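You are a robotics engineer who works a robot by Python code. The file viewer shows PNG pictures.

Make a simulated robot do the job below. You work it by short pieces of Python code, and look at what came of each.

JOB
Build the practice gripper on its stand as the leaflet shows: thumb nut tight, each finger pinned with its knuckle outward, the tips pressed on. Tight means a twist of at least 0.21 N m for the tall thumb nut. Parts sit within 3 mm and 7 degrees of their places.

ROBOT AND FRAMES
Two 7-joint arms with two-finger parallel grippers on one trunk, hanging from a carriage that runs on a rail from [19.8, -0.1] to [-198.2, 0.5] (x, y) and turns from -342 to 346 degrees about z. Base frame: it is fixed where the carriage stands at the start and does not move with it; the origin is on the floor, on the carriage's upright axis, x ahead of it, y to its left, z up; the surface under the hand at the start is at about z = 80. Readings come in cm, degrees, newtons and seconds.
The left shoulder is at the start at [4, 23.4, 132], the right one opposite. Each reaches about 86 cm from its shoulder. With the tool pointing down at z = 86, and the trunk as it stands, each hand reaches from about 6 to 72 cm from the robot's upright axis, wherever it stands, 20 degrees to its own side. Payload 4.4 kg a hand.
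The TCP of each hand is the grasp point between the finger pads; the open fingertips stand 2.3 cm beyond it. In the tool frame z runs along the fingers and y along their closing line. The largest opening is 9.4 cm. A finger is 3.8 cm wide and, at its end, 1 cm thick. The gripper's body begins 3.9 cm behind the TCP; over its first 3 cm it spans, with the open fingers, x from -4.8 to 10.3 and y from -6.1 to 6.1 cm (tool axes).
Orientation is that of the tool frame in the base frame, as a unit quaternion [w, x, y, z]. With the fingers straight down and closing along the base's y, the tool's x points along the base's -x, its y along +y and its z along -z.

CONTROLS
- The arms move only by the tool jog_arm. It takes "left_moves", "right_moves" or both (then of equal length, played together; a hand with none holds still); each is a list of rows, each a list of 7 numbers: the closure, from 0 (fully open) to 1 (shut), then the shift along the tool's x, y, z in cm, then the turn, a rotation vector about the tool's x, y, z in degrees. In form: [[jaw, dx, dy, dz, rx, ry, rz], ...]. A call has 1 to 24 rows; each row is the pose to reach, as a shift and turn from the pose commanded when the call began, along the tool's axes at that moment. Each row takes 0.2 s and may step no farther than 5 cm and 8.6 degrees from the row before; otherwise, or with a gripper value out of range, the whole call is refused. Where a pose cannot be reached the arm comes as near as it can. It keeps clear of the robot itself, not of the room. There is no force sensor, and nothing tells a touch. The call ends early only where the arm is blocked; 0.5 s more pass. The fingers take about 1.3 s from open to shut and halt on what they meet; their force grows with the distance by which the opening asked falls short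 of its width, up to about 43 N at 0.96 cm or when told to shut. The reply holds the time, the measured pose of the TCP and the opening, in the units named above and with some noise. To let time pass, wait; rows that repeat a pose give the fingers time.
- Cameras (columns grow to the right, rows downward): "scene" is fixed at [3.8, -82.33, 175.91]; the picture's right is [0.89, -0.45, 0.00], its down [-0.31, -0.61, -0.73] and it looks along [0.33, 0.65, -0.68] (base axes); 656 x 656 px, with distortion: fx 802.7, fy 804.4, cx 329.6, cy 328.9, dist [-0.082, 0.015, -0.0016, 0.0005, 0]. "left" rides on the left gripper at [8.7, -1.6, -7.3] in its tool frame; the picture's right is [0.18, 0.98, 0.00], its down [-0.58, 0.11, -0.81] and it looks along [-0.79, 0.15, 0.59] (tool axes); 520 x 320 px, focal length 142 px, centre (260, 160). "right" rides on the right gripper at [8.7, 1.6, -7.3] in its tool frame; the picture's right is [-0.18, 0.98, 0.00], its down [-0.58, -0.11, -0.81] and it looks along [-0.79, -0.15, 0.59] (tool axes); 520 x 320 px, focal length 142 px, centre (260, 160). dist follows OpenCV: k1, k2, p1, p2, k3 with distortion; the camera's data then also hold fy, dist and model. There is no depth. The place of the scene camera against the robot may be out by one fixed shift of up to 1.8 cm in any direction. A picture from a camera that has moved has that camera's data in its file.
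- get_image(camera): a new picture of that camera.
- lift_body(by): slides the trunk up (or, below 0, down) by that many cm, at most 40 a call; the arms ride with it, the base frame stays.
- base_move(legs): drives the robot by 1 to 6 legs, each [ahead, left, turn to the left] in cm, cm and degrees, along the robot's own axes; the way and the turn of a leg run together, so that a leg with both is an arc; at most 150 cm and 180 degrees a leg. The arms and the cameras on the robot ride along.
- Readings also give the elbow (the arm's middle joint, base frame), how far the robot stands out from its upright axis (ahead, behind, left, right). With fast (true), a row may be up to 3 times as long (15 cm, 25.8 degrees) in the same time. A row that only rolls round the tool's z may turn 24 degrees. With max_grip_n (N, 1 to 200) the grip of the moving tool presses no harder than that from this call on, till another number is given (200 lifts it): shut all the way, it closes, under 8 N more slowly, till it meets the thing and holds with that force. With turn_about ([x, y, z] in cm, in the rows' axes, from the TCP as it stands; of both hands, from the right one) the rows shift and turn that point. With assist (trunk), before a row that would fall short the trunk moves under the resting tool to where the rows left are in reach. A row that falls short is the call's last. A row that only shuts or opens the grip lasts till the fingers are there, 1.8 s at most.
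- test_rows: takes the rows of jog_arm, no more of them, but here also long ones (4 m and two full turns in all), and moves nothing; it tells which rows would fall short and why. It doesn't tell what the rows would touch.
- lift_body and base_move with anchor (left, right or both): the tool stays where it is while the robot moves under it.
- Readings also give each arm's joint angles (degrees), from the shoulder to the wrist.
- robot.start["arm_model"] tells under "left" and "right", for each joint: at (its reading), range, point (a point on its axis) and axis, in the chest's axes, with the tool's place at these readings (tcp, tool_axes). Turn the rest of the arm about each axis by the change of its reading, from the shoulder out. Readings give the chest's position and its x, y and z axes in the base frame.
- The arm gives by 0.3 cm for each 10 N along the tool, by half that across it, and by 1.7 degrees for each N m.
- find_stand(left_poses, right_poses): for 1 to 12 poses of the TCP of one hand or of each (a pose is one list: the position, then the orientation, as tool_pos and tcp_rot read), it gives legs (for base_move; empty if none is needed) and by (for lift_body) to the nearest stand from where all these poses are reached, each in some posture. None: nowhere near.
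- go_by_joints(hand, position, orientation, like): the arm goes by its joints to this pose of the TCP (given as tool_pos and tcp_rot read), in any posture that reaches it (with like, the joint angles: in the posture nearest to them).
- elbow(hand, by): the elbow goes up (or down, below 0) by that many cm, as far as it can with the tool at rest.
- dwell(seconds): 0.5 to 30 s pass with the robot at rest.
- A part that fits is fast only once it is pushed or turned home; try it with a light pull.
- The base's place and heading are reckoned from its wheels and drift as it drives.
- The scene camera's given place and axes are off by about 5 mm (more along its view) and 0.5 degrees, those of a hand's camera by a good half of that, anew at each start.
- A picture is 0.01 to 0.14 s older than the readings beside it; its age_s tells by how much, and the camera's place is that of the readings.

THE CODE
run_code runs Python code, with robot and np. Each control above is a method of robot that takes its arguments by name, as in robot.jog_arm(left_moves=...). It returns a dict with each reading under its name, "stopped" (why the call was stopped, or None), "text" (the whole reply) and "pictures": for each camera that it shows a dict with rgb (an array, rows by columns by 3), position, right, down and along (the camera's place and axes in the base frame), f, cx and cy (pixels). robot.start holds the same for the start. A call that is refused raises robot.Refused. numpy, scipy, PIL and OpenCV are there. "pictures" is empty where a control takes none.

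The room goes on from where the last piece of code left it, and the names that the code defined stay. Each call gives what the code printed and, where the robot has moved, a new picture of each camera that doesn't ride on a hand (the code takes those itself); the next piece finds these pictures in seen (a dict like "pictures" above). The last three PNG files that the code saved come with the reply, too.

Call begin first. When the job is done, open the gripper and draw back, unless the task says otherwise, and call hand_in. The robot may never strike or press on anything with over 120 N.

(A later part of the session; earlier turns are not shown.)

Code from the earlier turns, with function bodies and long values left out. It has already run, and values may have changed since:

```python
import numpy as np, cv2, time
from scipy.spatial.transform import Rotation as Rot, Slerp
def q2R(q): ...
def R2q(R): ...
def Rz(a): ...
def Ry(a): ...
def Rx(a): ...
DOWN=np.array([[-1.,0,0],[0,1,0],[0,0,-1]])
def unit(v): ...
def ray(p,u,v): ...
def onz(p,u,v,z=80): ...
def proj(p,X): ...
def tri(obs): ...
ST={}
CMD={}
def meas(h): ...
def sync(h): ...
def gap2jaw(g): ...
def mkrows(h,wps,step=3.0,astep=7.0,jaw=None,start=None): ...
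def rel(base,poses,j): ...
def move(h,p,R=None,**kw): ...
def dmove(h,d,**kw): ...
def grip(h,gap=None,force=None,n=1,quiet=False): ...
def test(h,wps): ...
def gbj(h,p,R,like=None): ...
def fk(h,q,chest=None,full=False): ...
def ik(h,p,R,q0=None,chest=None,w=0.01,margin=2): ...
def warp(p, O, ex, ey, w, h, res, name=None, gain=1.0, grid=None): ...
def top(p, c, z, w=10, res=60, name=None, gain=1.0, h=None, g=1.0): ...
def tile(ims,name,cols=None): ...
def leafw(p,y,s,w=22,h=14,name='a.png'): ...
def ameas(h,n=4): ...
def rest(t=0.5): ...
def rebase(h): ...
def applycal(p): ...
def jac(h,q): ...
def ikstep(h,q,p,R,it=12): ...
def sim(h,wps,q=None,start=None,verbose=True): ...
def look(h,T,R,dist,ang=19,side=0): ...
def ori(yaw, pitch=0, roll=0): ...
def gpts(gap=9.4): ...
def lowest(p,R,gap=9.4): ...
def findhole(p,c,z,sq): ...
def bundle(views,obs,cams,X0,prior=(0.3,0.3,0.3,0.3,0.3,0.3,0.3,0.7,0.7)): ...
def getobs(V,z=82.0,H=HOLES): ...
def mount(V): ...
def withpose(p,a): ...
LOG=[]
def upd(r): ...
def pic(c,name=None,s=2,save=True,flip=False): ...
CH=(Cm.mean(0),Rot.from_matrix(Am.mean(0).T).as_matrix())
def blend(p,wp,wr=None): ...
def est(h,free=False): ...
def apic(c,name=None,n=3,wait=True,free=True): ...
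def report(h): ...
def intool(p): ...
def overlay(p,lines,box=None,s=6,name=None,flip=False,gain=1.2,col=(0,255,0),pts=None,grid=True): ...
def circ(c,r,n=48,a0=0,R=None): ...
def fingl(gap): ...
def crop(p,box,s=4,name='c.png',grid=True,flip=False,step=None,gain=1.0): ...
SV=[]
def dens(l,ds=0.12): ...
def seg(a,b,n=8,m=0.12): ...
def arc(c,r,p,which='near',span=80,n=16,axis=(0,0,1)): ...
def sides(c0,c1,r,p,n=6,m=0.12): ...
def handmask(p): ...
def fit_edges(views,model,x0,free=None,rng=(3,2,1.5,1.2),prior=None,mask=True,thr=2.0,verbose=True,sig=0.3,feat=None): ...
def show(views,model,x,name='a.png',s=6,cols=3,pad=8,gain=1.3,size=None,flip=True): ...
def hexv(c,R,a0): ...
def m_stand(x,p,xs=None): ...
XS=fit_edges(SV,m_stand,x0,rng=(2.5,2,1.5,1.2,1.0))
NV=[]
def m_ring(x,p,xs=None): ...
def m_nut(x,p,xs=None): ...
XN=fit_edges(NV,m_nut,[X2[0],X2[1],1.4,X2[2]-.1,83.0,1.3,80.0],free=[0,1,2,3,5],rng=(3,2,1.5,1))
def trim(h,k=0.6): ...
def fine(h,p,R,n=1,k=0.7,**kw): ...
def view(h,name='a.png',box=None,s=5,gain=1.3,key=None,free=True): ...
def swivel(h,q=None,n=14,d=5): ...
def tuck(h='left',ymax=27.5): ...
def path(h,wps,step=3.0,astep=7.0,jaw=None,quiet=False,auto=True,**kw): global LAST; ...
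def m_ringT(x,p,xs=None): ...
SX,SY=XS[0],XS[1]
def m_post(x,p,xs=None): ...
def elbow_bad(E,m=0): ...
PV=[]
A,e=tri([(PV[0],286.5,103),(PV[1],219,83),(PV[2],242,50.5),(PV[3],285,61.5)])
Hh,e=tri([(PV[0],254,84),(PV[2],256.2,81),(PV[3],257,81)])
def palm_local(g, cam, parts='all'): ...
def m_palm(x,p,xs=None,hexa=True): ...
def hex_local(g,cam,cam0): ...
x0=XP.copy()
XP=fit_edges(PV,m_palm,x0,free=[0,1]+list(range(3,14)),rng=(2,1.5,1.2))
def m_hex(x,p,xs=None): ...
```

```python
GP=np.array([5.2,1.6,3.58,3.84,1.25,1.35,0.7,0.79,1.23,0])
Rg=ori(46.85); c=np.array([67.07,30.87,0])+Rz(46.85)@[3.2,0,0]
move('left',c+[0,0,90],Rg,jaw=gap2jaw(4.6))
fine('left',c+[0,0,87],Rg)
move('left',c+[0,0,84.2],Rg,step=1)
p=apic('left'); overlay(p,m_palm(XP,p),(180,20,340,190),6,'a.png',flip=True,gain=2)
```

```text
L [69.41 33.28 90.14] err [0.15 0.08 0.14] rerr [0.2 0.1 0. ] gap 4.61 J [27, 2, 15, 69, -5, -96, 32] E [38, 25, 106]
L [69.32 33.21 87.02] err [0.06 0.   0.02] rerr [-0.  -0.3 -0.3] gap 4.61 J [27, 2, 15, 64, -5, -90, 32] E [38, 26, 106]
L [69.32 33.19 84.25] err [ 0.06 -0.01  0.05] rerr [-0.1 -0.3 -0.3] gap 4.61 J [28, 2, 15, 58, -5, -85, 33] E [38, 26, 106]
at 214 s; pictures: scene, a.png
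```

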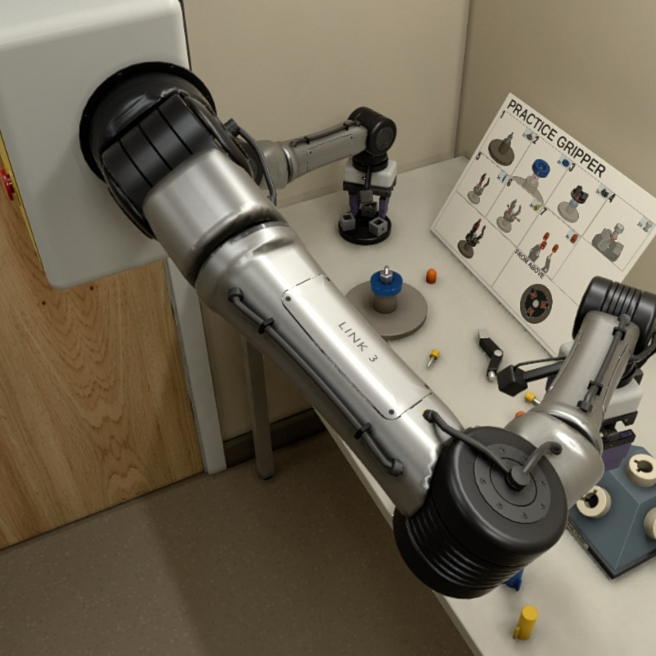

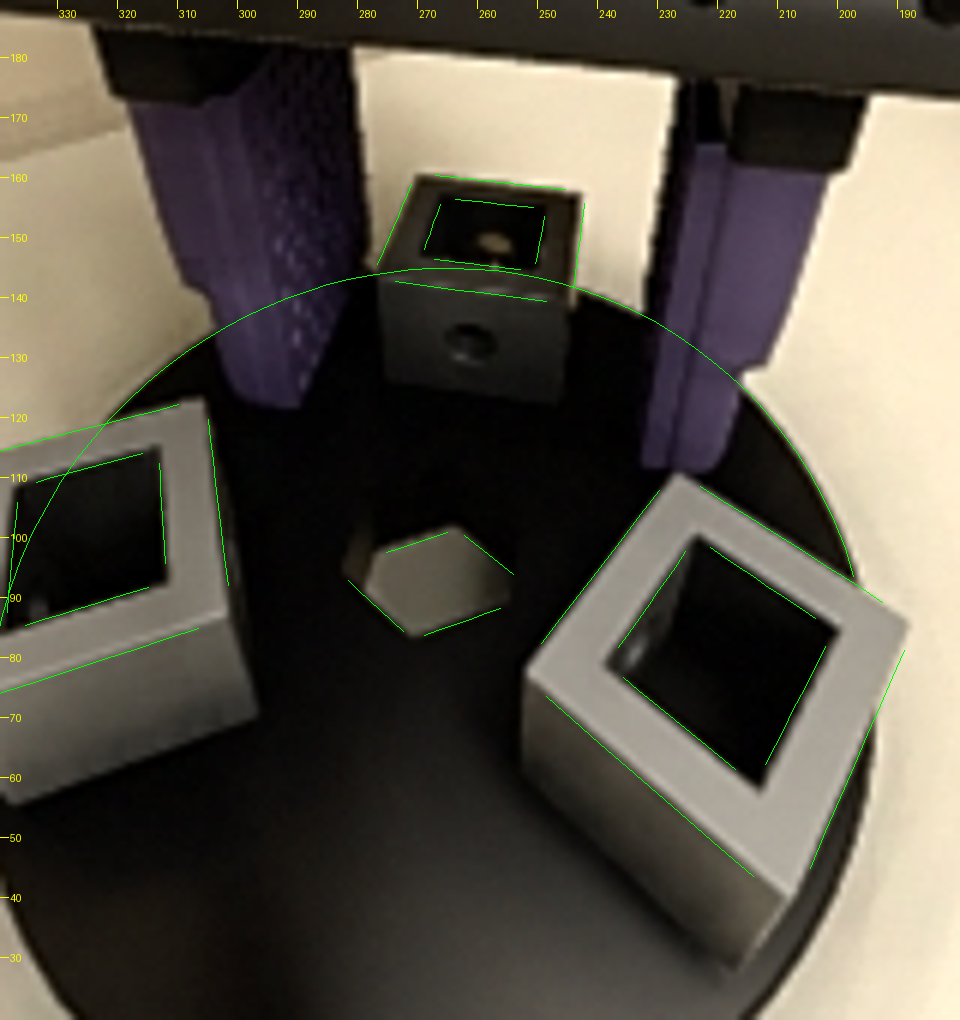

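```python
PGRAB=p
def m_palm6(x,p,xs=None,T0=None,socks=(0,1,2),hexa=True,rim=False):
    xs=x if xs is None else xs
    R0=PALM_R0
    M=Rot.from_rotvec(x[3:6],degrees=True).as_matrix()@R0; o=np.array(x[:3])
    M0=Rot.from_rotvec(xs[3:6],degrees=True).as_matrix()@R0
    cam=M.T@(p['position']-o); cam0=M0.T@(p['position']-np.array(xs[:3]))
    L=palm_local(GP,cam,'s'); L=[l for k in socks for l in L[8*k:8*k+8]]
    if hexa: L+=hex_local(GP,cam,cam0)
    return [l@M.T+o for l in L]
PALM_R0=DOWN.T
q=intool(p); xa=fit_edges([q],m_palm6,[3.2,0,4.2,0,0,0],mask=False)
grip('left',None,force=200)
dmove('left',(0,0,1.5),step=0.5)
p=apic('left'); q=intool(p); xb=fit_edges([q],m_palm6,xa,mask=False)
show([q],m_palm6,xb,'a.png',s=6,gain=2)
```

```text
fit [ 3.19  0.09  4.26 -0.64  0.02 -0.48] sd [0.01 0.01 0.01 0.2  0.11 0.1 ] medpx 0.30 n 215
L [69.35 33.23 84.31] err [0.09 0.03 0.11] rerr [ 0.1 -0.4 -0.3] gap 2.67 J [28, 2, 15, 58, -5, -85, 33] E [38, 26, 106]
L [69.21 33.16 85.78] err [-0.05 -0.04  0.08] rerr [ 0.1 -0.4 -0.3] gap 2.67 J [27, 2, 15, 62, -5, -88, 32] E [38, 26, 106]
fit [ 3.19  0.01  4.25 -0.48 -0.08  0.39] sd [0.01 0.01 0.01 0.17 0.12 0.09] medpx 0.30 n 205
at 216 s; pictures: scene, a.png
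```

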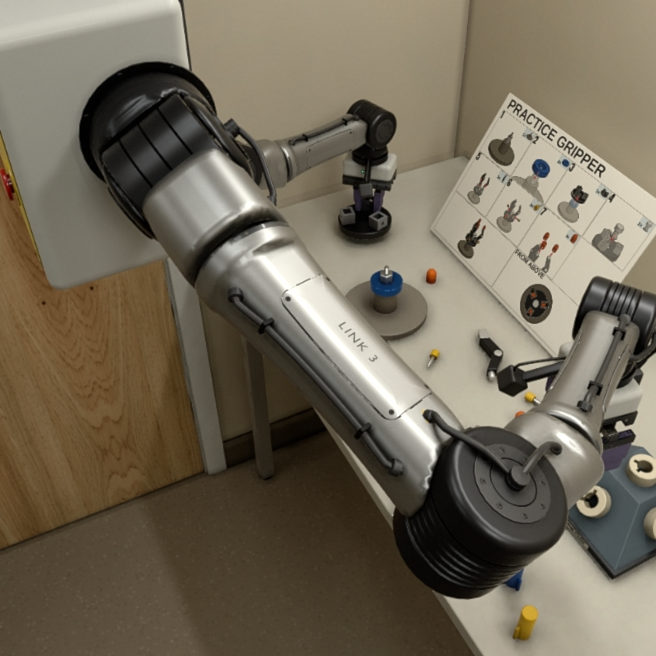

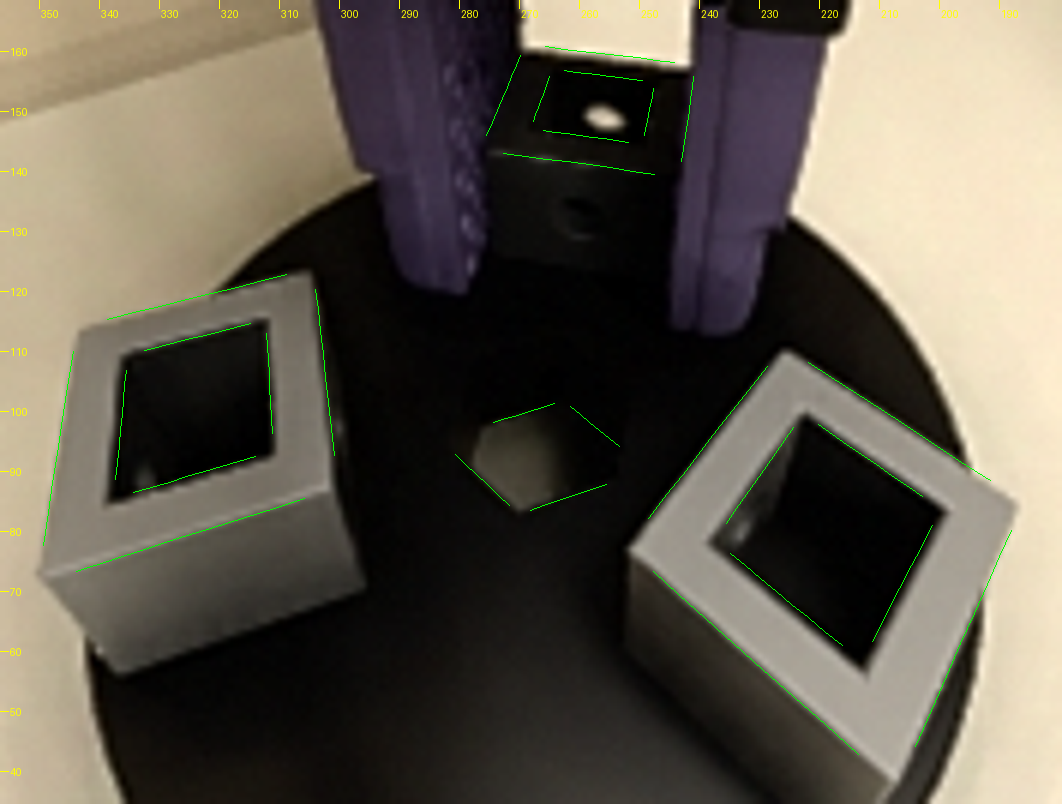

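```python
lib17=r'''
def lift(by,anchor=None):
    global CH
    kw={} if anchor is None else dict(anchor=anchor)
    r=upd(robot.lift_body(by=by,**kw))
    if r['stopped']: print('lift',r['stopped'])
    CH=(CH[0]+[0,0,by],CH[1])
    for h in('left','right'):
        if anchor not in(h,'both'): CMD[h]=(CMD[h][0]+[0,0,by],CMD[h][1])
    print('chest',ST['chest position'],CH[0])
def chestavg(n=20):
    L=[l for l in LOG if abs(l['chest position'][2]-CH[0][2])<0.5][-n:]
    return np.mean([l['chest position'] for l in L],0),len(L)
'''
open('lib17.py','w').write(lib17); exec(lib17)
print(chestavg(60),CH[0])
dmove('left',(0,0,2),step=1)
lift(4); report('left'); report('right')
Rg=ori(60); c=np.array([SX,SY,0])+Rz(60)@[3.19,0.01,0]
wps=[(CMD['left'][0]*[1,1,0]+[0,0,96],ori(50)),(c+[0,0,96],Rg)]
s=sim('left',wps)
path('left',wps,step=2)
fine('left',c+[0,0,95.0],Rg)
p=apic('left'); q=intool(p); xb=fit_edges([q],m_palm6,xb,mask=False)
crop(p,(160,0,360,170),5,'a.png',flip=True,gain=1.8)
```

```text
(array([ 13.98,  -0.03, 137.95]), 60) [ 14.04   0.01 137.99]
L [69.21 33.16 87.89] err [-0.05 -0.04  0.19] rerr [ 0.  -0.5 -0.3] gap 2.67 J [26, 2, 15, 66, -5, -92, 32] E [37, 26, 106]
chest [14.11, -0.14, 141.97] [ 14.04   0.01 141.99]
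L [69.27 33.2  91.89] err [ 0.01 -0.01  0.19] rerr [ 0.1 -0.4 -0.3] gap 2.67 J [26, 2, 14, 66, -4, -92, 33] E [38, 26, 110]
R [ 55.96 -42.05 107.84] err [ 0.01 -0.13 -0.1 ] rerr [ 0.   0.1 -0. ] gap 9.38 J [29, 69, -46, 109, 68, -82, 44] E [28, -57, 129]
sim left maxerr 0.00 elbow y 10.2 25.4 zmin 107.6 end q [  11.  -21.    2.   93.  -21. -102.   57.] elbow [ 28.  10. 108.]
L [59.97 10.5  96.11] err [-0.15 -0.09  0.11] rerr [ 0.  -0.1 -0.4] gap 2.67 J [11, -11, -10, 93, -9, -105, 69] E [28, 16, 107]
L [60.14 10.54 94.98] err [ 0.02 -0.05 -0.02] rerr [ 0.1 -0.2  0.1] gap 2.67 J [11, -11, -9, 91, -9, -103, 69] E [28, 16, 106]
fit [ 3.15  0.02  4.24 -0.51 -0.71  0.27] sd [0.01 0.01 0.01 0.18 0.12 0.1 ] medpx 0.29 n 202
at 223 s; pictures: scene, a.png
```

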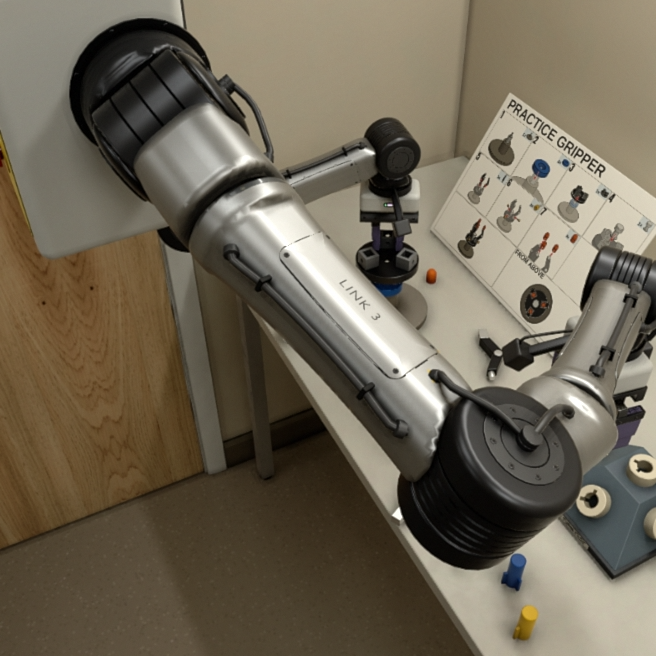

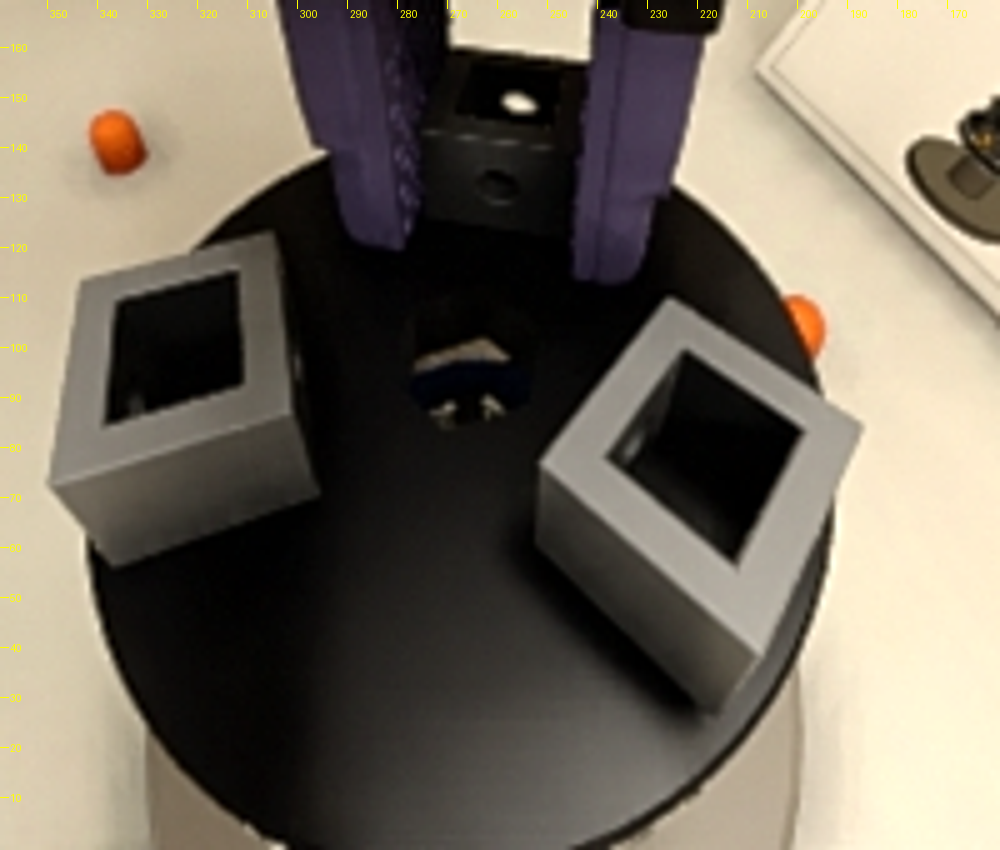

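```python
c=np.array([SX,SY,0])+Rz(60)@[3.16,0.01,0]
move('left',c+[0,0,93.35],Rg,step=0.5)
p=apic('left',n=5); q=intool(p); xb=fit_edges([q],m_palm6,xb,mask=False)
P,R=p['pose']; print('palm centre',P+R@xb[:3])
H=[hexv((SX,SY,88.85),1.1,0),circ((SX,SY,90.2),0.39)]
a=overlay(p,H,(245,70,290,115),14,None,flip=True,gain=3)
b=crop(p,(245,70,290,115),14,None,flip=True,gain=3); tile([a,b],'a.png')
```

```text
L [60.16 10.55 93.35] err [ 0.05 -0.01  0.  ] rerr [ 0.1 -0.1  0.1] gap 2.67 J [11, -11, -9, 88, -9, -101, 69] E [28, 16, 107]
fit [ 3.19  0.02  4.26 -0.57 -0.06  0.22] sd [0.01 0.01 0.01 0.19 0.16 0.1 ] medpx 0.31 n 209
palm centre [58.55  7.8  89.09]
at 225 s; pictures: scene, a.png
```

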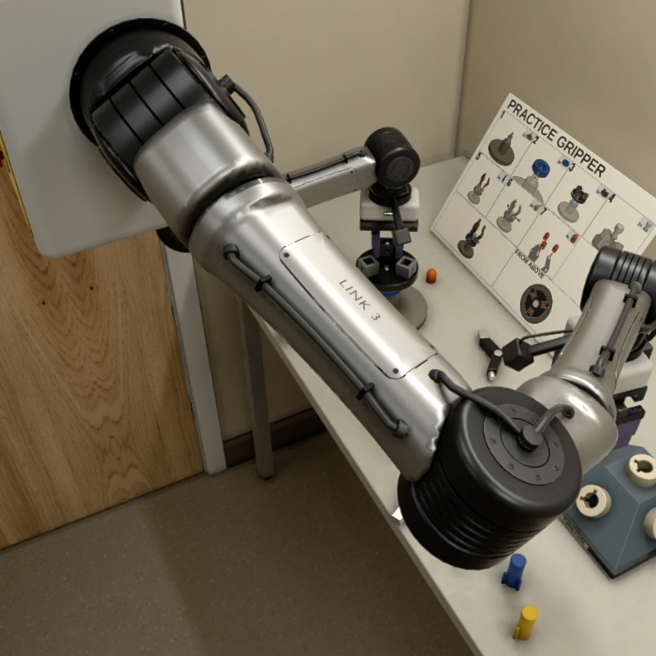

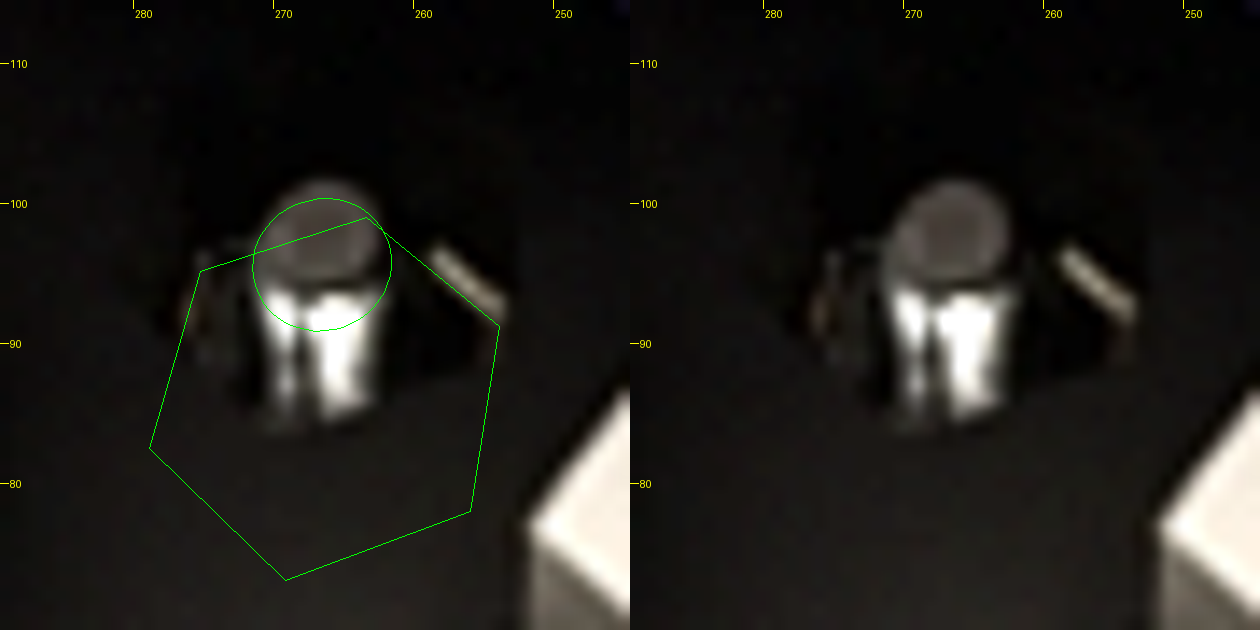

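```python
for z in (93.0,92.7,92.3,91.9,91.65):
    move('left',c+[0,0,z],Rg,step=0.3)
    if est('left')[0][2]-z>0.25: print('held up'); break
p=apic('left',n=5,free=False); q=intool(p); xb=fit_edges([q],m_palm6,xb,mask=False)
P,R=p['pose']; print('palm centre',P+R@xb[:3])
crop(p,(200,40,330,170),7,'a.png',flip=True,gain=2.5)
```

```text
L [60.09 10.47 93.09] err [-0.02 -0.09  0.09] rerr [ 0.2 -0.1  0. ] gap 2.67 J [11, -11, -9, 88, -9, -100, 69] E [28, 16, 106]
L [60.14 10.5  92.73] err [ 0.03 -0.06  0.03] rerr [ 0.3 -0.2 -0. ] gap 2.67 J [11, -10, -9, 87, -9, -100, 69] E [28, 16, 106]
L [60.11 10.5  92.3 ] err [ 0.01 -0.06 -0.  ] rerr [ 0.2 -0.2  0.1] gap 2.67 J [11, -10, -9, 87, -9, -99, 69] E [28, 16, 106]
L [60.1  10.53 92.  ] err [-0.   -0.04  0.1 ] rerr [ 0.3 -0.2  0. ] gap 2.67 J [11, -10, -9, 86, -9, -98, 69] E [28, 16, 106]
L [60.1  10.48 91.72] err [-0.01 -0.08  0.07] rerr [ 0.3 -0.2 -0. ] gap 2.67 J [11, -10, -9, 86, -9, -98, 69] E [28, 16, 106]
fit [ 3.23  0.01  4.27 -0.36  0.44  0.27] sd [0.01 0.01 0.01 0.2  0.16 0.09] medpx 0.28 n 198
palm centre [58.5   7.69 87.42]
at 228 s; pictures: scene, a.png
```

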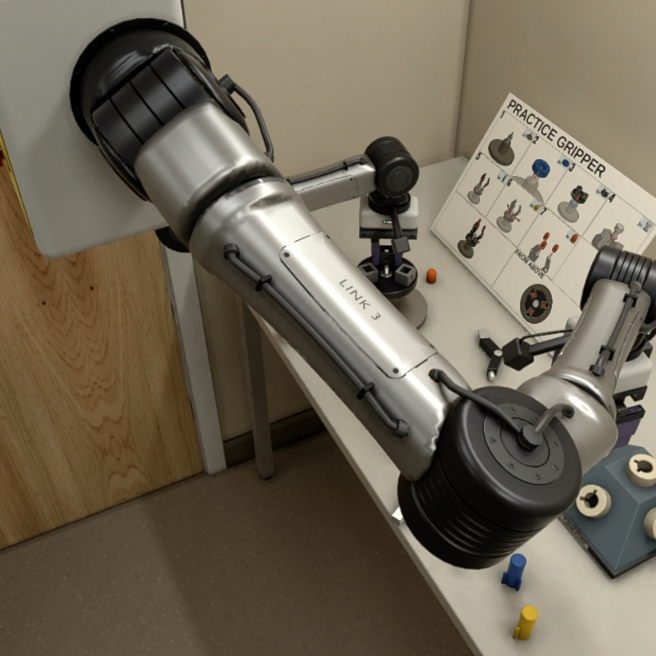

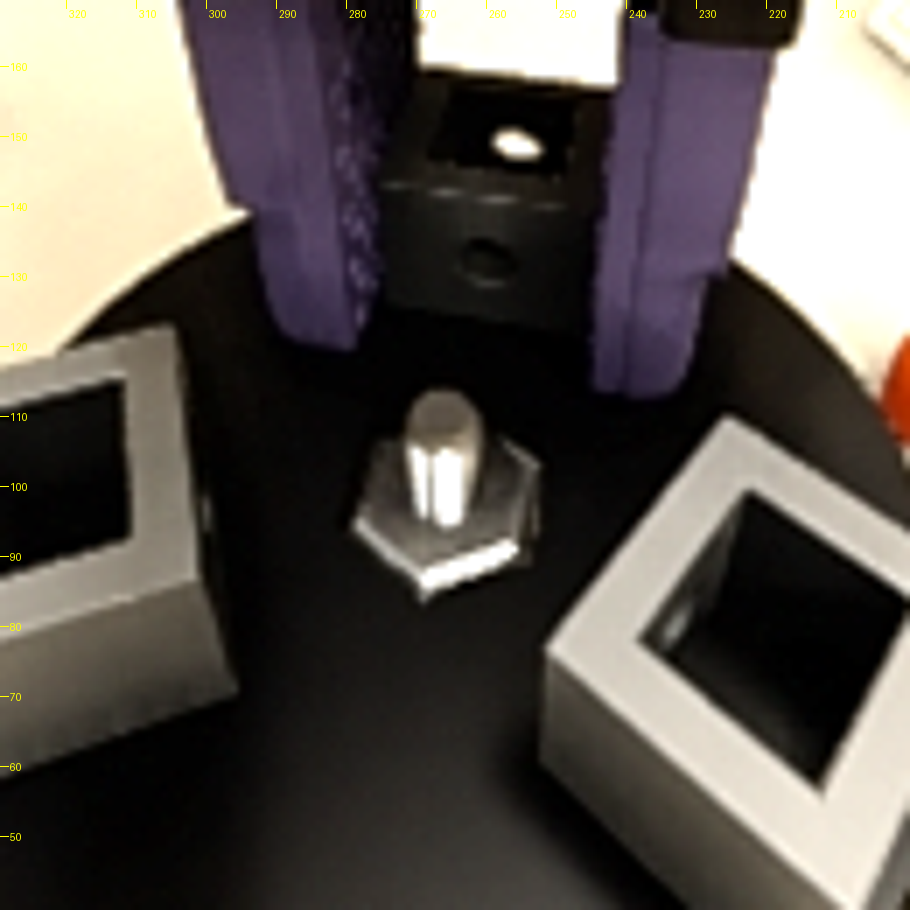

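```python
move('left',c+[0,0,91.55],Rg,step=0.3)
grip('left',4.6)
move('left',c+[0,0,96],Rg,step=1.5)
grip('left',9.4)
move('left',(SX,SY,96.5),ori(30))
p=apic('left',n=5)
PALM_R0=Rz(60); xw=fit_edges([p],m_palm6,[SX,SY,87.4,0,0,0])
show([p],m_palm6,xw,'a.png',s=7,gain=2,pad=15)
```

```text
L [60.07 10.51 91.67] err [-0.03 -0.05  0.12] rerr [ 0.1 -0.2  0. ] gap 2.67 J [11, -10, -9, 86, -9, -98, 69] E [28, 16, 106]
L [60.05 10.45 91.55] err [-0.05 -0.12 -0.  ] rerr [ 0.1 -0.2  0. ] gap 4.59 J [11, -10, -9, 86, -9, -98, 69] E [28, 16, 107]
L [60.1  10.38 95.98] err [-0.01 -0.18 -0.02] rerr [ 0.2 -0.2 -0. ] gap 4.59 J [12, -10, -10, 92, -8, -105, 70] E [29, 16, 107]
L [60.1  10.43 96.02] err [-0.   -0.13  0.02] rerr [ 0.1 -0.3  0. ] gap 9.4 J [12, -10, -10, 92, -8, -105, 70] E [28, 16, 107]
L [58.63  7.81 96.45] err [ 0.09 -0.02 -0.05] rerr [-0.1 -0.4 -0.4] gap 9.4 J [12, -6, -19, 94, -2, -106, 49] E [28, 19, 106]
fit [58.4   7.72 87.42  0.22  1.13 -0.13] sd [0.03 0.02 0.03 0.18 0.28 0.12] medpx 0.17 n 205
at 234 s; pictures: scene, a.png
```

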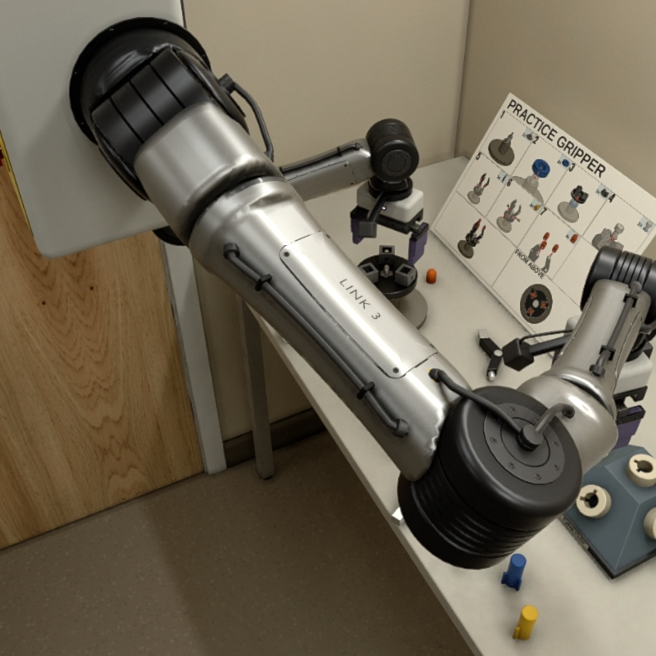

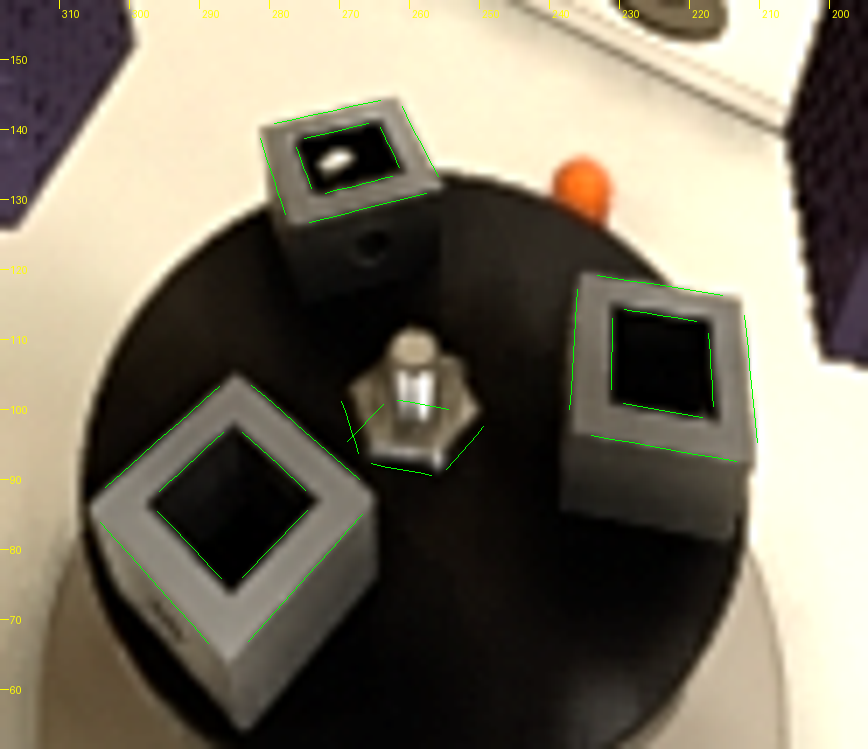

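```python
path('left',[((60,18,99),ori(30)),((62,31,99),ori(30))])
T=np.array([40.84,9.34,83.])
wps=[look('right',T,ori(y),16,28) for y in (60,150)]
s=sim('right',[((48,-15,104),ori(30)),((42,5,99),ori(60))]+wps); print([lowest(*w) for w in wps])
path('right',[((48,-15,104),ori(30)),((42,5,99),ori(60))])
NV2=[]
for w in wps:
    fine('right',*w); NV2.append(apic('right'))
for p in NV2: fit_edges([p],m_nut,XN,free=[0,1])
show(NV2,m_nut,XN,'a.png',s=8,pad=15)
```

```text
L [62.11 30.88 99.02] err [ 0.11 -0.12  0.02] rerr [-0.1 -0.3 -0.3] gap 9.4 J [15, 12, -1, 95, 13, -109, 32] E [30, 31, 107]
sim right maxerr 0.00 elbow y -56.9 -20.1 zmin 110.2 end q [  48.   -0. -110.   90.   47.  -75.  -46.] elbow [ 45. -20. 116.]
[87.50180104774603, 87.50180104774603]
R [41.92  4.8  99.14] err [-0.08 -0.2   0.14] rerr [-0.1 -0.1 -0.1] gap 9.38 J [35, 11, -83, 110, 37, -101, 30] E [40, -27, 112]
R [42.05 10.1  89.84] err [0.06 0.04 0.03] rerr [-0.1 -0.1 -0.1] gap 9.38 J [32, 3, -88, 88, 32, -87, 26] E [38, -22, 110]
R [40.04 10.57 89.87] err [-0.08  0.07  0.07] rerr [ 0.1 -0.2 -0.1] gap 9.38 J [48, 0, -109, 90, 46, -76, -46] E [45, -20, 116]
fit [40.94  9.45  1.24 83.91 83.    1.23 80.  ] sd [0.01 0.01] medpx 0.20 n 48
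fit [40.85  9.36  1.24 83.91 83.    1.23 80.  ] sd [0.01 0.01] medpx 0.19 n 52
at 248 s; pictures: scene, a.png
```

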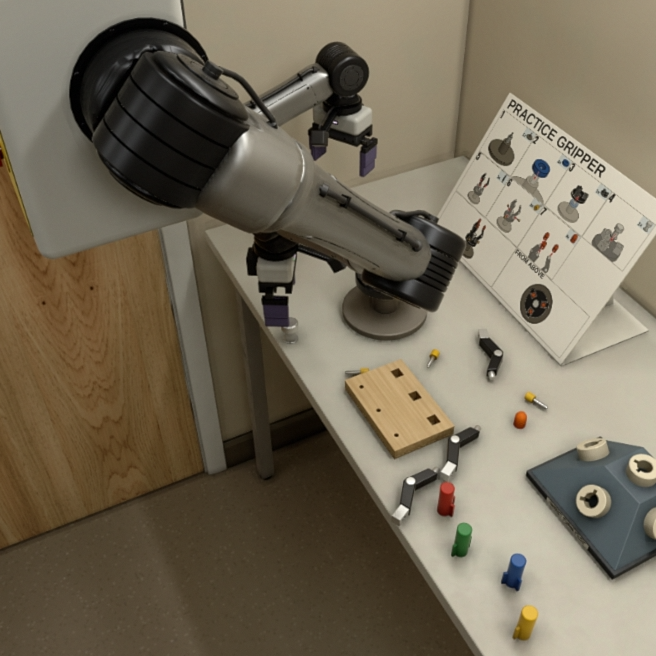

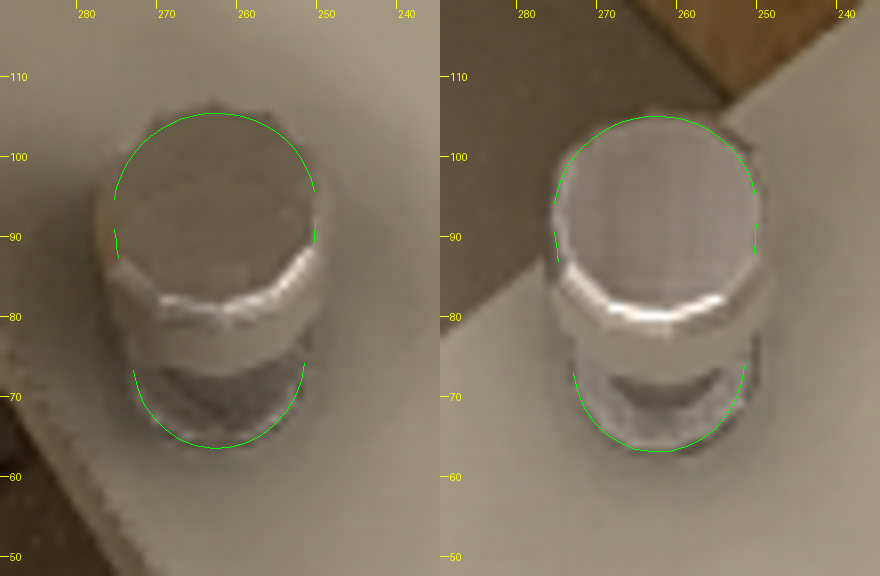

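```python
def polyv(c,R,a0,n=12): return np.array([(c[0]+R*np.cos(np.radians(a0+360/n*k)),c[1]+R*np.sin(np.radians(a0+360/n*k)),c[2]) for k in range(n+1)])
ims=[top(p,(40.86,9.36),83.9,w=4,res=100,gain=1.1) for p in NV[:2]+NV2]
tile(ims,'a.png',4)
def m_12(x,p,xs=None):
    V=polyv((x[0],x[1],83.9),x[2],x[3]); return [seg(V[k],V[k+1],6,0.08) for k in range(12)]
for a in (0,10,20):
    fit_edges([NV[1]],m_12,[40.85,9.35,1.22,a],rng=(1.5,1.2,1,1))
```

```text
fit [40.84  9.36  1.28 -5.97] sd [0.01 0.01 0.   1.22] medpx 0.13 n 69
fit [40.84  9.36  1.28 19.05] sd [0.01 0.01 0.01 1.59] medpx 0.15 n 70
fit [40.84  9.36  1.28 23.86] sd [0.01 0.01 0.   1.2 ] medpx 0.12 n 69
at 248 s; pictures: a.png
```

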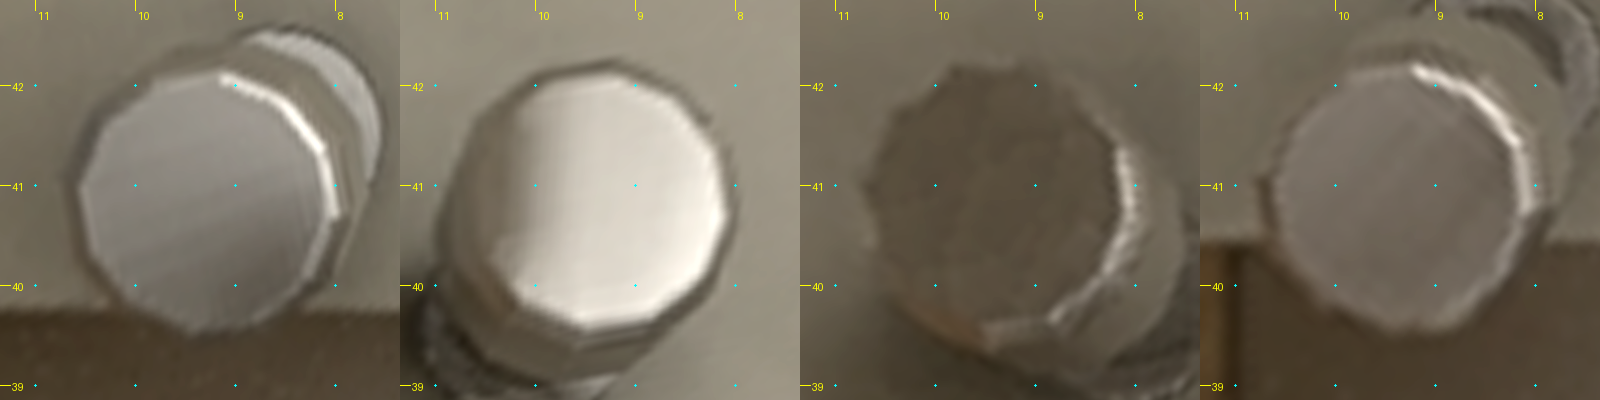

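```python
Rn=ori(159); cn=np.array([40.86,9.37,0])
move('right',cn+[0,0,88],Rn,jaw=gap2jaw(4.4))
fine('right',cn+[0,0,86.8],Rn)
move('right',cn+[0,0,84.95],Rn,step=0.8)
def m_nutT(x,p,xs=None):
    # x: top centre (3), tilt (2), head radius, flange radius; tool frame
    o=np.array(x[:3]); ax=Rot.from_rotvec([x[3],x[4],0],degrees=True).apply([0,0,1])
    return [arc(o+0.1*ax,x[5],p,'far',50,14,ax),arc(o+3.9*ax,x[6],p,'near',80,20,ax),arc(o+1.4*ax,x[5],p,'near',50,14,ax)]
p0=apic('right')
grip('right',None,force=20)
move('right',cn+[0,0,88],Rn,step=1)
p=apic('right',n=5)
x0=[0,0,1.05,0,0,1.37,1.28]
tile([overlay(intool(pp),m_nutT(x0,intool(pp)),(230,80,295,165),9,None,flip=True,gain=1.5) for pp in (p0,p)],'a.png')
```

```text
R [40.94  9.39 87.94] err [ 0.08  0.02 -0.06] rerr [-0.3 -0.1 -0.4] gap 4.36 J [49, 0, -112, 87, 47, -72, -56] E [45, -20, 116]
R [40.87  9.37 86.86] err [ 0.01 -0.    0.06] rerr [ 0.1 -0.2  0. ] gap 4.36 J [48, 0, -112, 86, 46, -70, -57] E [45, -20, 116]
R [40.93  9.39 84.93] err [ 0.07  0.02 -0.02] rerr [ 0.1 -0.2  0.1] gap 4.36 J [46, -1, -113, 82, 46, -68, -58] E [44, -20, 115]
R [40.91  9.4  84.96] err [0.05 0.03 0.01] rerr [ 0.2 -0.2  0.1] gap 2.89 J [46, -1, -113, 82, 46, -68, -58] E [44, -20, 115]
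R [40.87  9.51 88.  ] err [ 0.01  0.14 -0.  ] rerr [ 0.2 -0.3  0.1] gap 2.89 J [48, 0, -112, 88, 46, -72, -56] E [45, -21, 116]
at 254 s; pictures: scene, a.png
```

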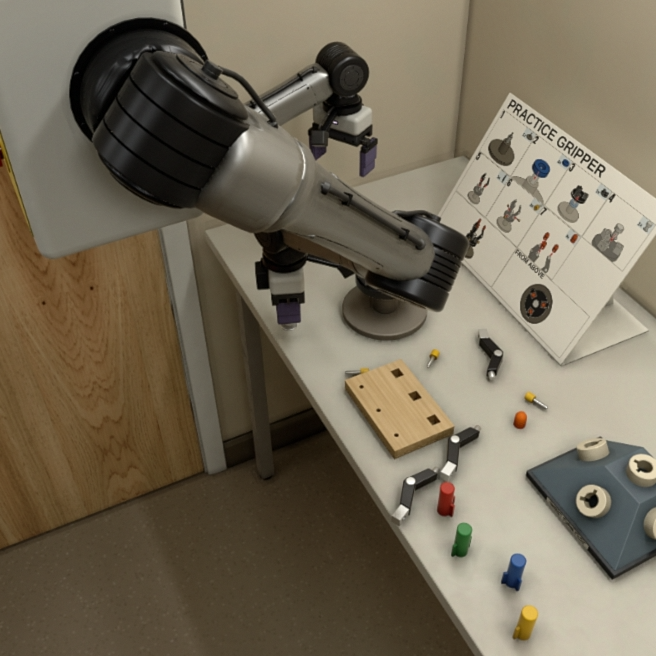

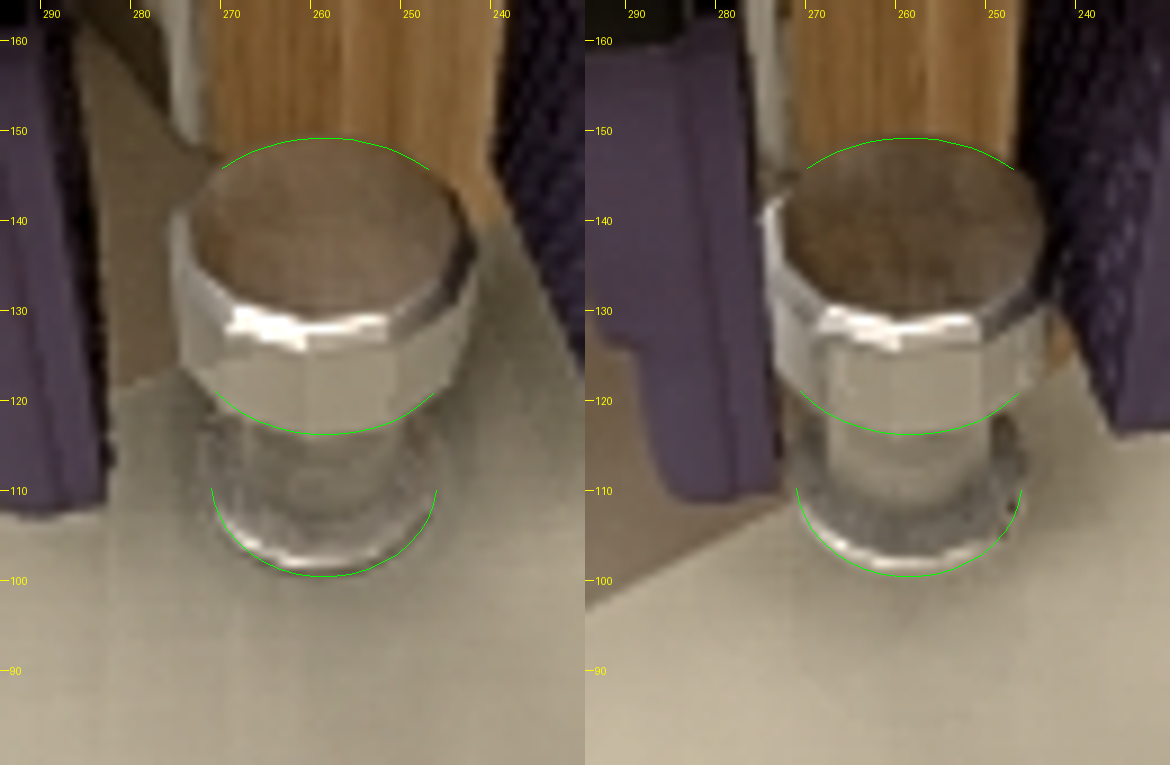

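```python
move('right',cn+[0,0,98],Rn)
move('right',(SX,SY,98),Rn)
s=sim('right',[((SX,SY,98),ori(y)) for y in (219,120,20,-81)]); print(np.array([np.r_[o[0],o[2]] for o in s])[::8].round(0))
def m_stud(x,p,xs=None):
    return [arc((x[0],x[1],90.3),0.36,p,'far',80,8)]+sides((x[0],x[1],89.2),(x[0],x[1],90.2),0.4,p,5)
QV=[]
for y in (60,140,219):
    fine('right',(SX,SY,97.6),ori(y)); p=apic('right',n=4); QV.append(p)
    xw=fit_edges([p],lambda x,p,xs=None:m_palm6(x,p,xs,hexa=False),[SX,SY,87.42,0,0,0],free=[0,1,5])
    print('rel',xw[:2]-p['pose'][0][:2])
tile([overlay(p,m_stud([SX,SY],p)+[hexv((SX,SY,88.85),1.05,0)],(235,70,285,150),9,None,flip=True,gain=1.5) for p in QV],'a.png')
```

```text
R [40.96  9.31 97.92] err [ 0.1  -0.06 -0.08] rerr [ 0.1 -0.2  0.1] gap 2.89 J [56, 2, -107, 103, 52, -82, -50] E [49, -22, 120]
R [58.41  7.77 98.02] err [-0.12 -0.05  0.02] rerr [ 0.1 -0.   0.1] gap 2.89 J [62, 4, -100, 79, 64, -75, -77] E [51, -23, 124]
sim right maxerr 0.02 elbow y -22.8 -18.9 zmin 111.8 end q [ 33.  -3. -57.  79.  26. -99. 138.] elbow [ 40. -19. 112.]
[[  63.    3. -101.   79.   65.  -74.  -84.   51.  -22.  124.]
 [  67.    2. -107.   79.   70.  -69. -135.   52.  -22.  127.]
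 [  63.    3. -101.   79.   65.  -74.  -84.   51.  -22.  125.]
 [  58.    4.  -94.   79.   59.  -79.  -34.   50.  -23.  122.]
 [  52.    4.  -85.   79.   53.  -85.   15.   48.  -23.  119.]
 [  45.    2.  -75.   79.   44.  -90.   63.   45.  -22.  116.]
 [  38.   -0.  -64.   79.   34.  -96.  110.   42.  -20.  113.]]
R [58.47  7.98 97.67] err [-0.06  0.16  0.07] rerr [-0.  -0.   0.1] gap 2.89 J [52, 4, -86, 78, 52, -84, 15] E [48, -23, 119]
fit [58.54  7.76 87.42  0.    0.   -0.51] sd [0.01 0.01 0.09] medpx 0.18 n 155
rel [-0.01 -0.2 ]
R [58.53  7.92 97.6 ] err [-0.01  0.1   0.  ] rerr [-0.  -0.1 -0.1] gap 2.89 J [60, 3, -98, 78, 62, -76, -60] E [50, -22, 123]
fit [58.56  7.81 87.42  0.    0.   -0.26] sd [0.01 0.01 0.1 ] medpx 0.17 n 114
rel [ 0.02 -0.1 ]
R [58.47  7.89 97.59] err [-0.06  0.06 -0.01] rerr [-0.1 -0.1 -0.1] gap 2.89 J [67, 2, -108, 78, 70, -69, -135] E [52, -22, 127]
fit [58.52  7.76 87.42  0.    0.   -0.25] sd [0.01 0.01 0.11] medpx 0.20 n 141
rel [ 0.02 -0.12]
at 269 s; pictures: scene, a.png
```

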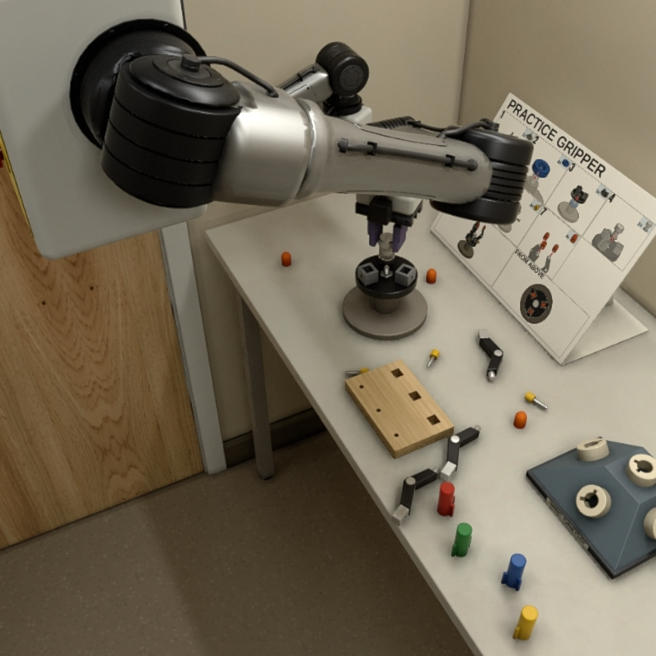

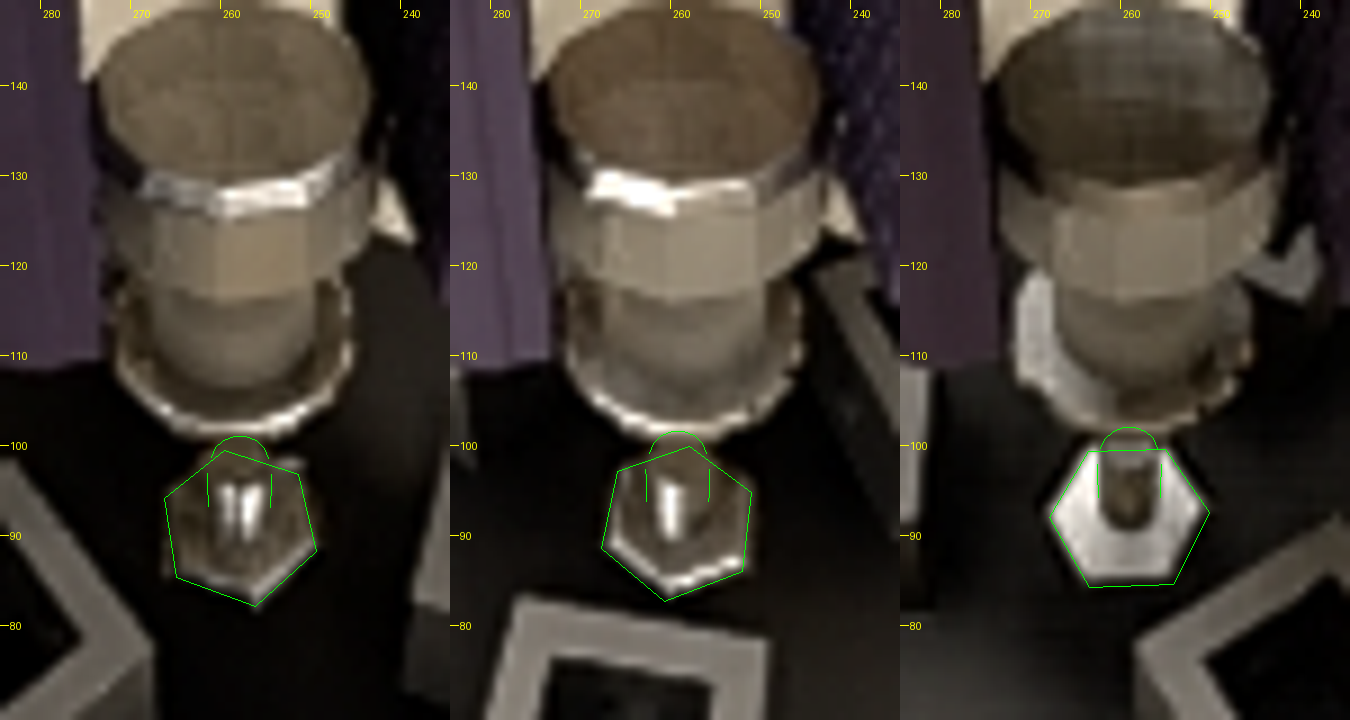

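```python
lib18=r'''
def fine(h,p,R,n=3,k=0.7,tol=0.06,rtol=0.3,quiet=False,**kw):
    p=np.array(p,float); move(h,p,R,quiet=True,**kw)
    for i in range(n):
        P,Q=est(h)
        if np.linalg.norm(P-p)<tol and np.degrees(Rot.from_matrix(Q@R.T).magnitude())<rtol: break
        trim(h,k); move(h,p,R,quiet=True)
    if not quiet: report(h)
'''
open('lib18.py','w').write(lib18); exec(lib18)
SX,SY=58.53,7.80
Rn=ori(219)
fine('right',(SX,SY,95.7),Rn,step=0.7)
for z in (95.4,95.2,95.0,94.8,94.6,94.4):
    move('right',(SX,SY,z),Rn,step=0.3)
    if est('right')[0][2]-z>0.17: break
p=apic('right',free=False); overlay(intool(p),m_nutT(x0,intool(p)),(215,70,305,165),9,'a.png',flip=True,gain=1.5)
```

```text
R [58.5   7.8  95.69] err [-0.03 -0.   -0.01] rerr [-0.  0. -0.] gap 2.89 J [66, 1, -108, 75, 69, -67, -136] E [52, -21, 126]
R [58.62  7.75 95.38] err [ 0.09 -0.05 -0.02] rerr [-0.1 -0.1 -0.1] gap 2.89 J [65, 1, -108, 75, 69, -67, -136] E [52, -21, 125]
R [58.6   7.83 95.24] err [0.07 0.03 0.04] rerr [-0.  -0.  -0.1] gap 2.89 J [65, 1, -108, 75, 69, -67, -137] E [52, -21, 125]
R [58.58  7.87 95.08] err [0.05 0.07 0.08] rerr [ 0.   0.  -0.1] gap 2.89 J [65, 1, -108, 74, 69, -67, -137] E [51, -21, 125]
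R [58.49  7.83 94.81] err [-0.04  0.03  0.01] rerr [-0.1 -0.1 -0.1] gap 2.89 J [65, 1, -109, 74, 69, -66, -137] E [52, -21, 125]
R [58.5   7.85 94.65] err [-0.03  0.05  0.05] rerr [-0. -0. -0.] gap 2.89 J [65, 1, -109, 74, 69, -66, -137] E [51, -21, 125]
R [58.51  7.82 94.46] err [-0.02  0.02  0.06] rerr [-0.   0.  -0.1] gap 2.9 J [64, 1, -109, 74, 69, -66, -137] E [52, -21, 125]
at 274 s; pictures: scene, a.png
```

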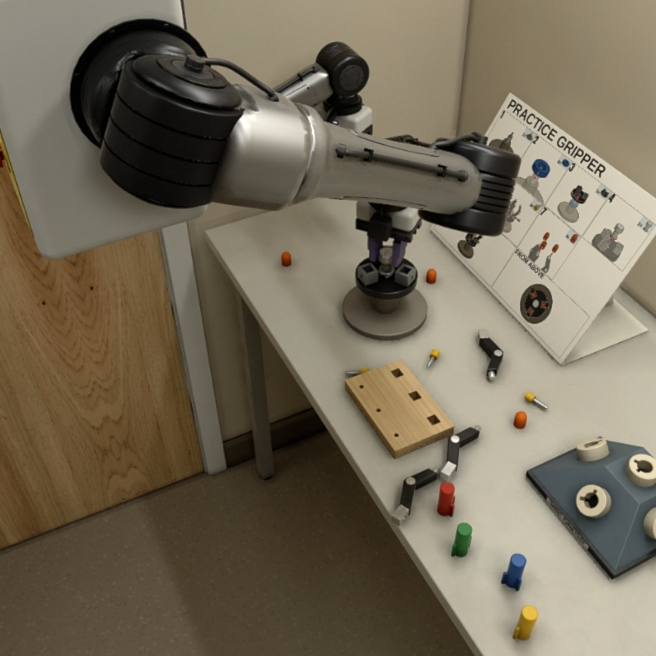

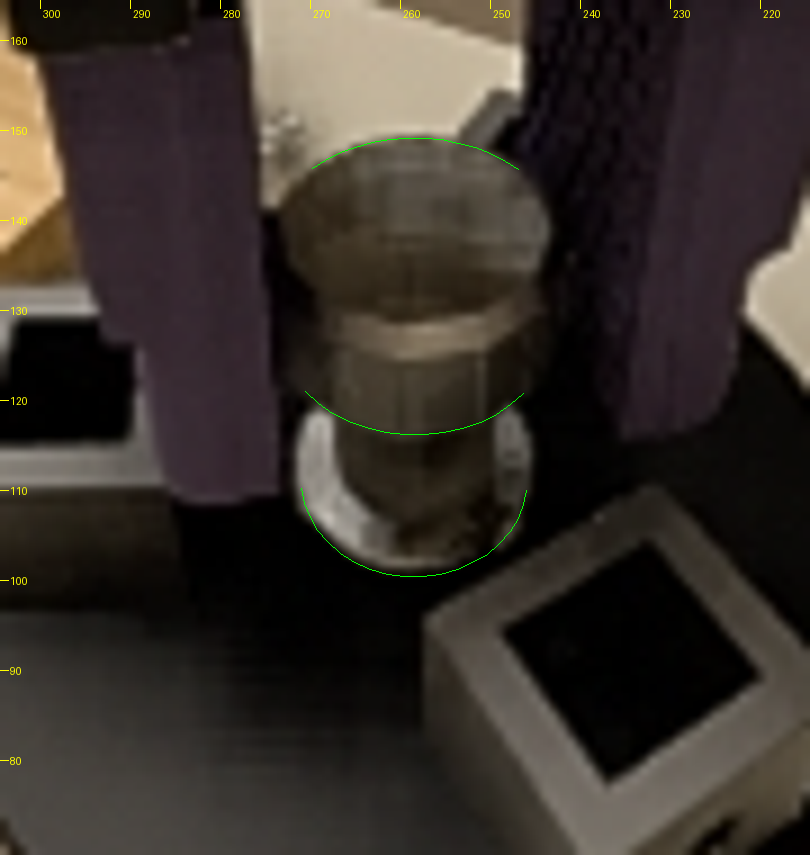

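```python
for z in (94.25,94.1,93.95,93.8):
    move('right',(SX,SY,z),Rn,step=0.3); print(fk('right',ST['right_joint angles'],CH)[0])
    if est('right')[0][2]-z>0.2: break
p=apic('right',free=False); overlay(intool(p),m_nutT(x0,intool(p)),(215,70,305,165),9,'a.png',flip=True,gain=1.5)
```

```text
R [58.52  7.87 94.46] err [-0.01  0.07  0.21] rerr [-0.   0.  -0.1] gap 2.89 J [64, 0, -109, 73, 69, -66, -137] E [52, -21, 125]
[58.52  7.87 94.51]
at 275 s; pictures: scene, a.png
```

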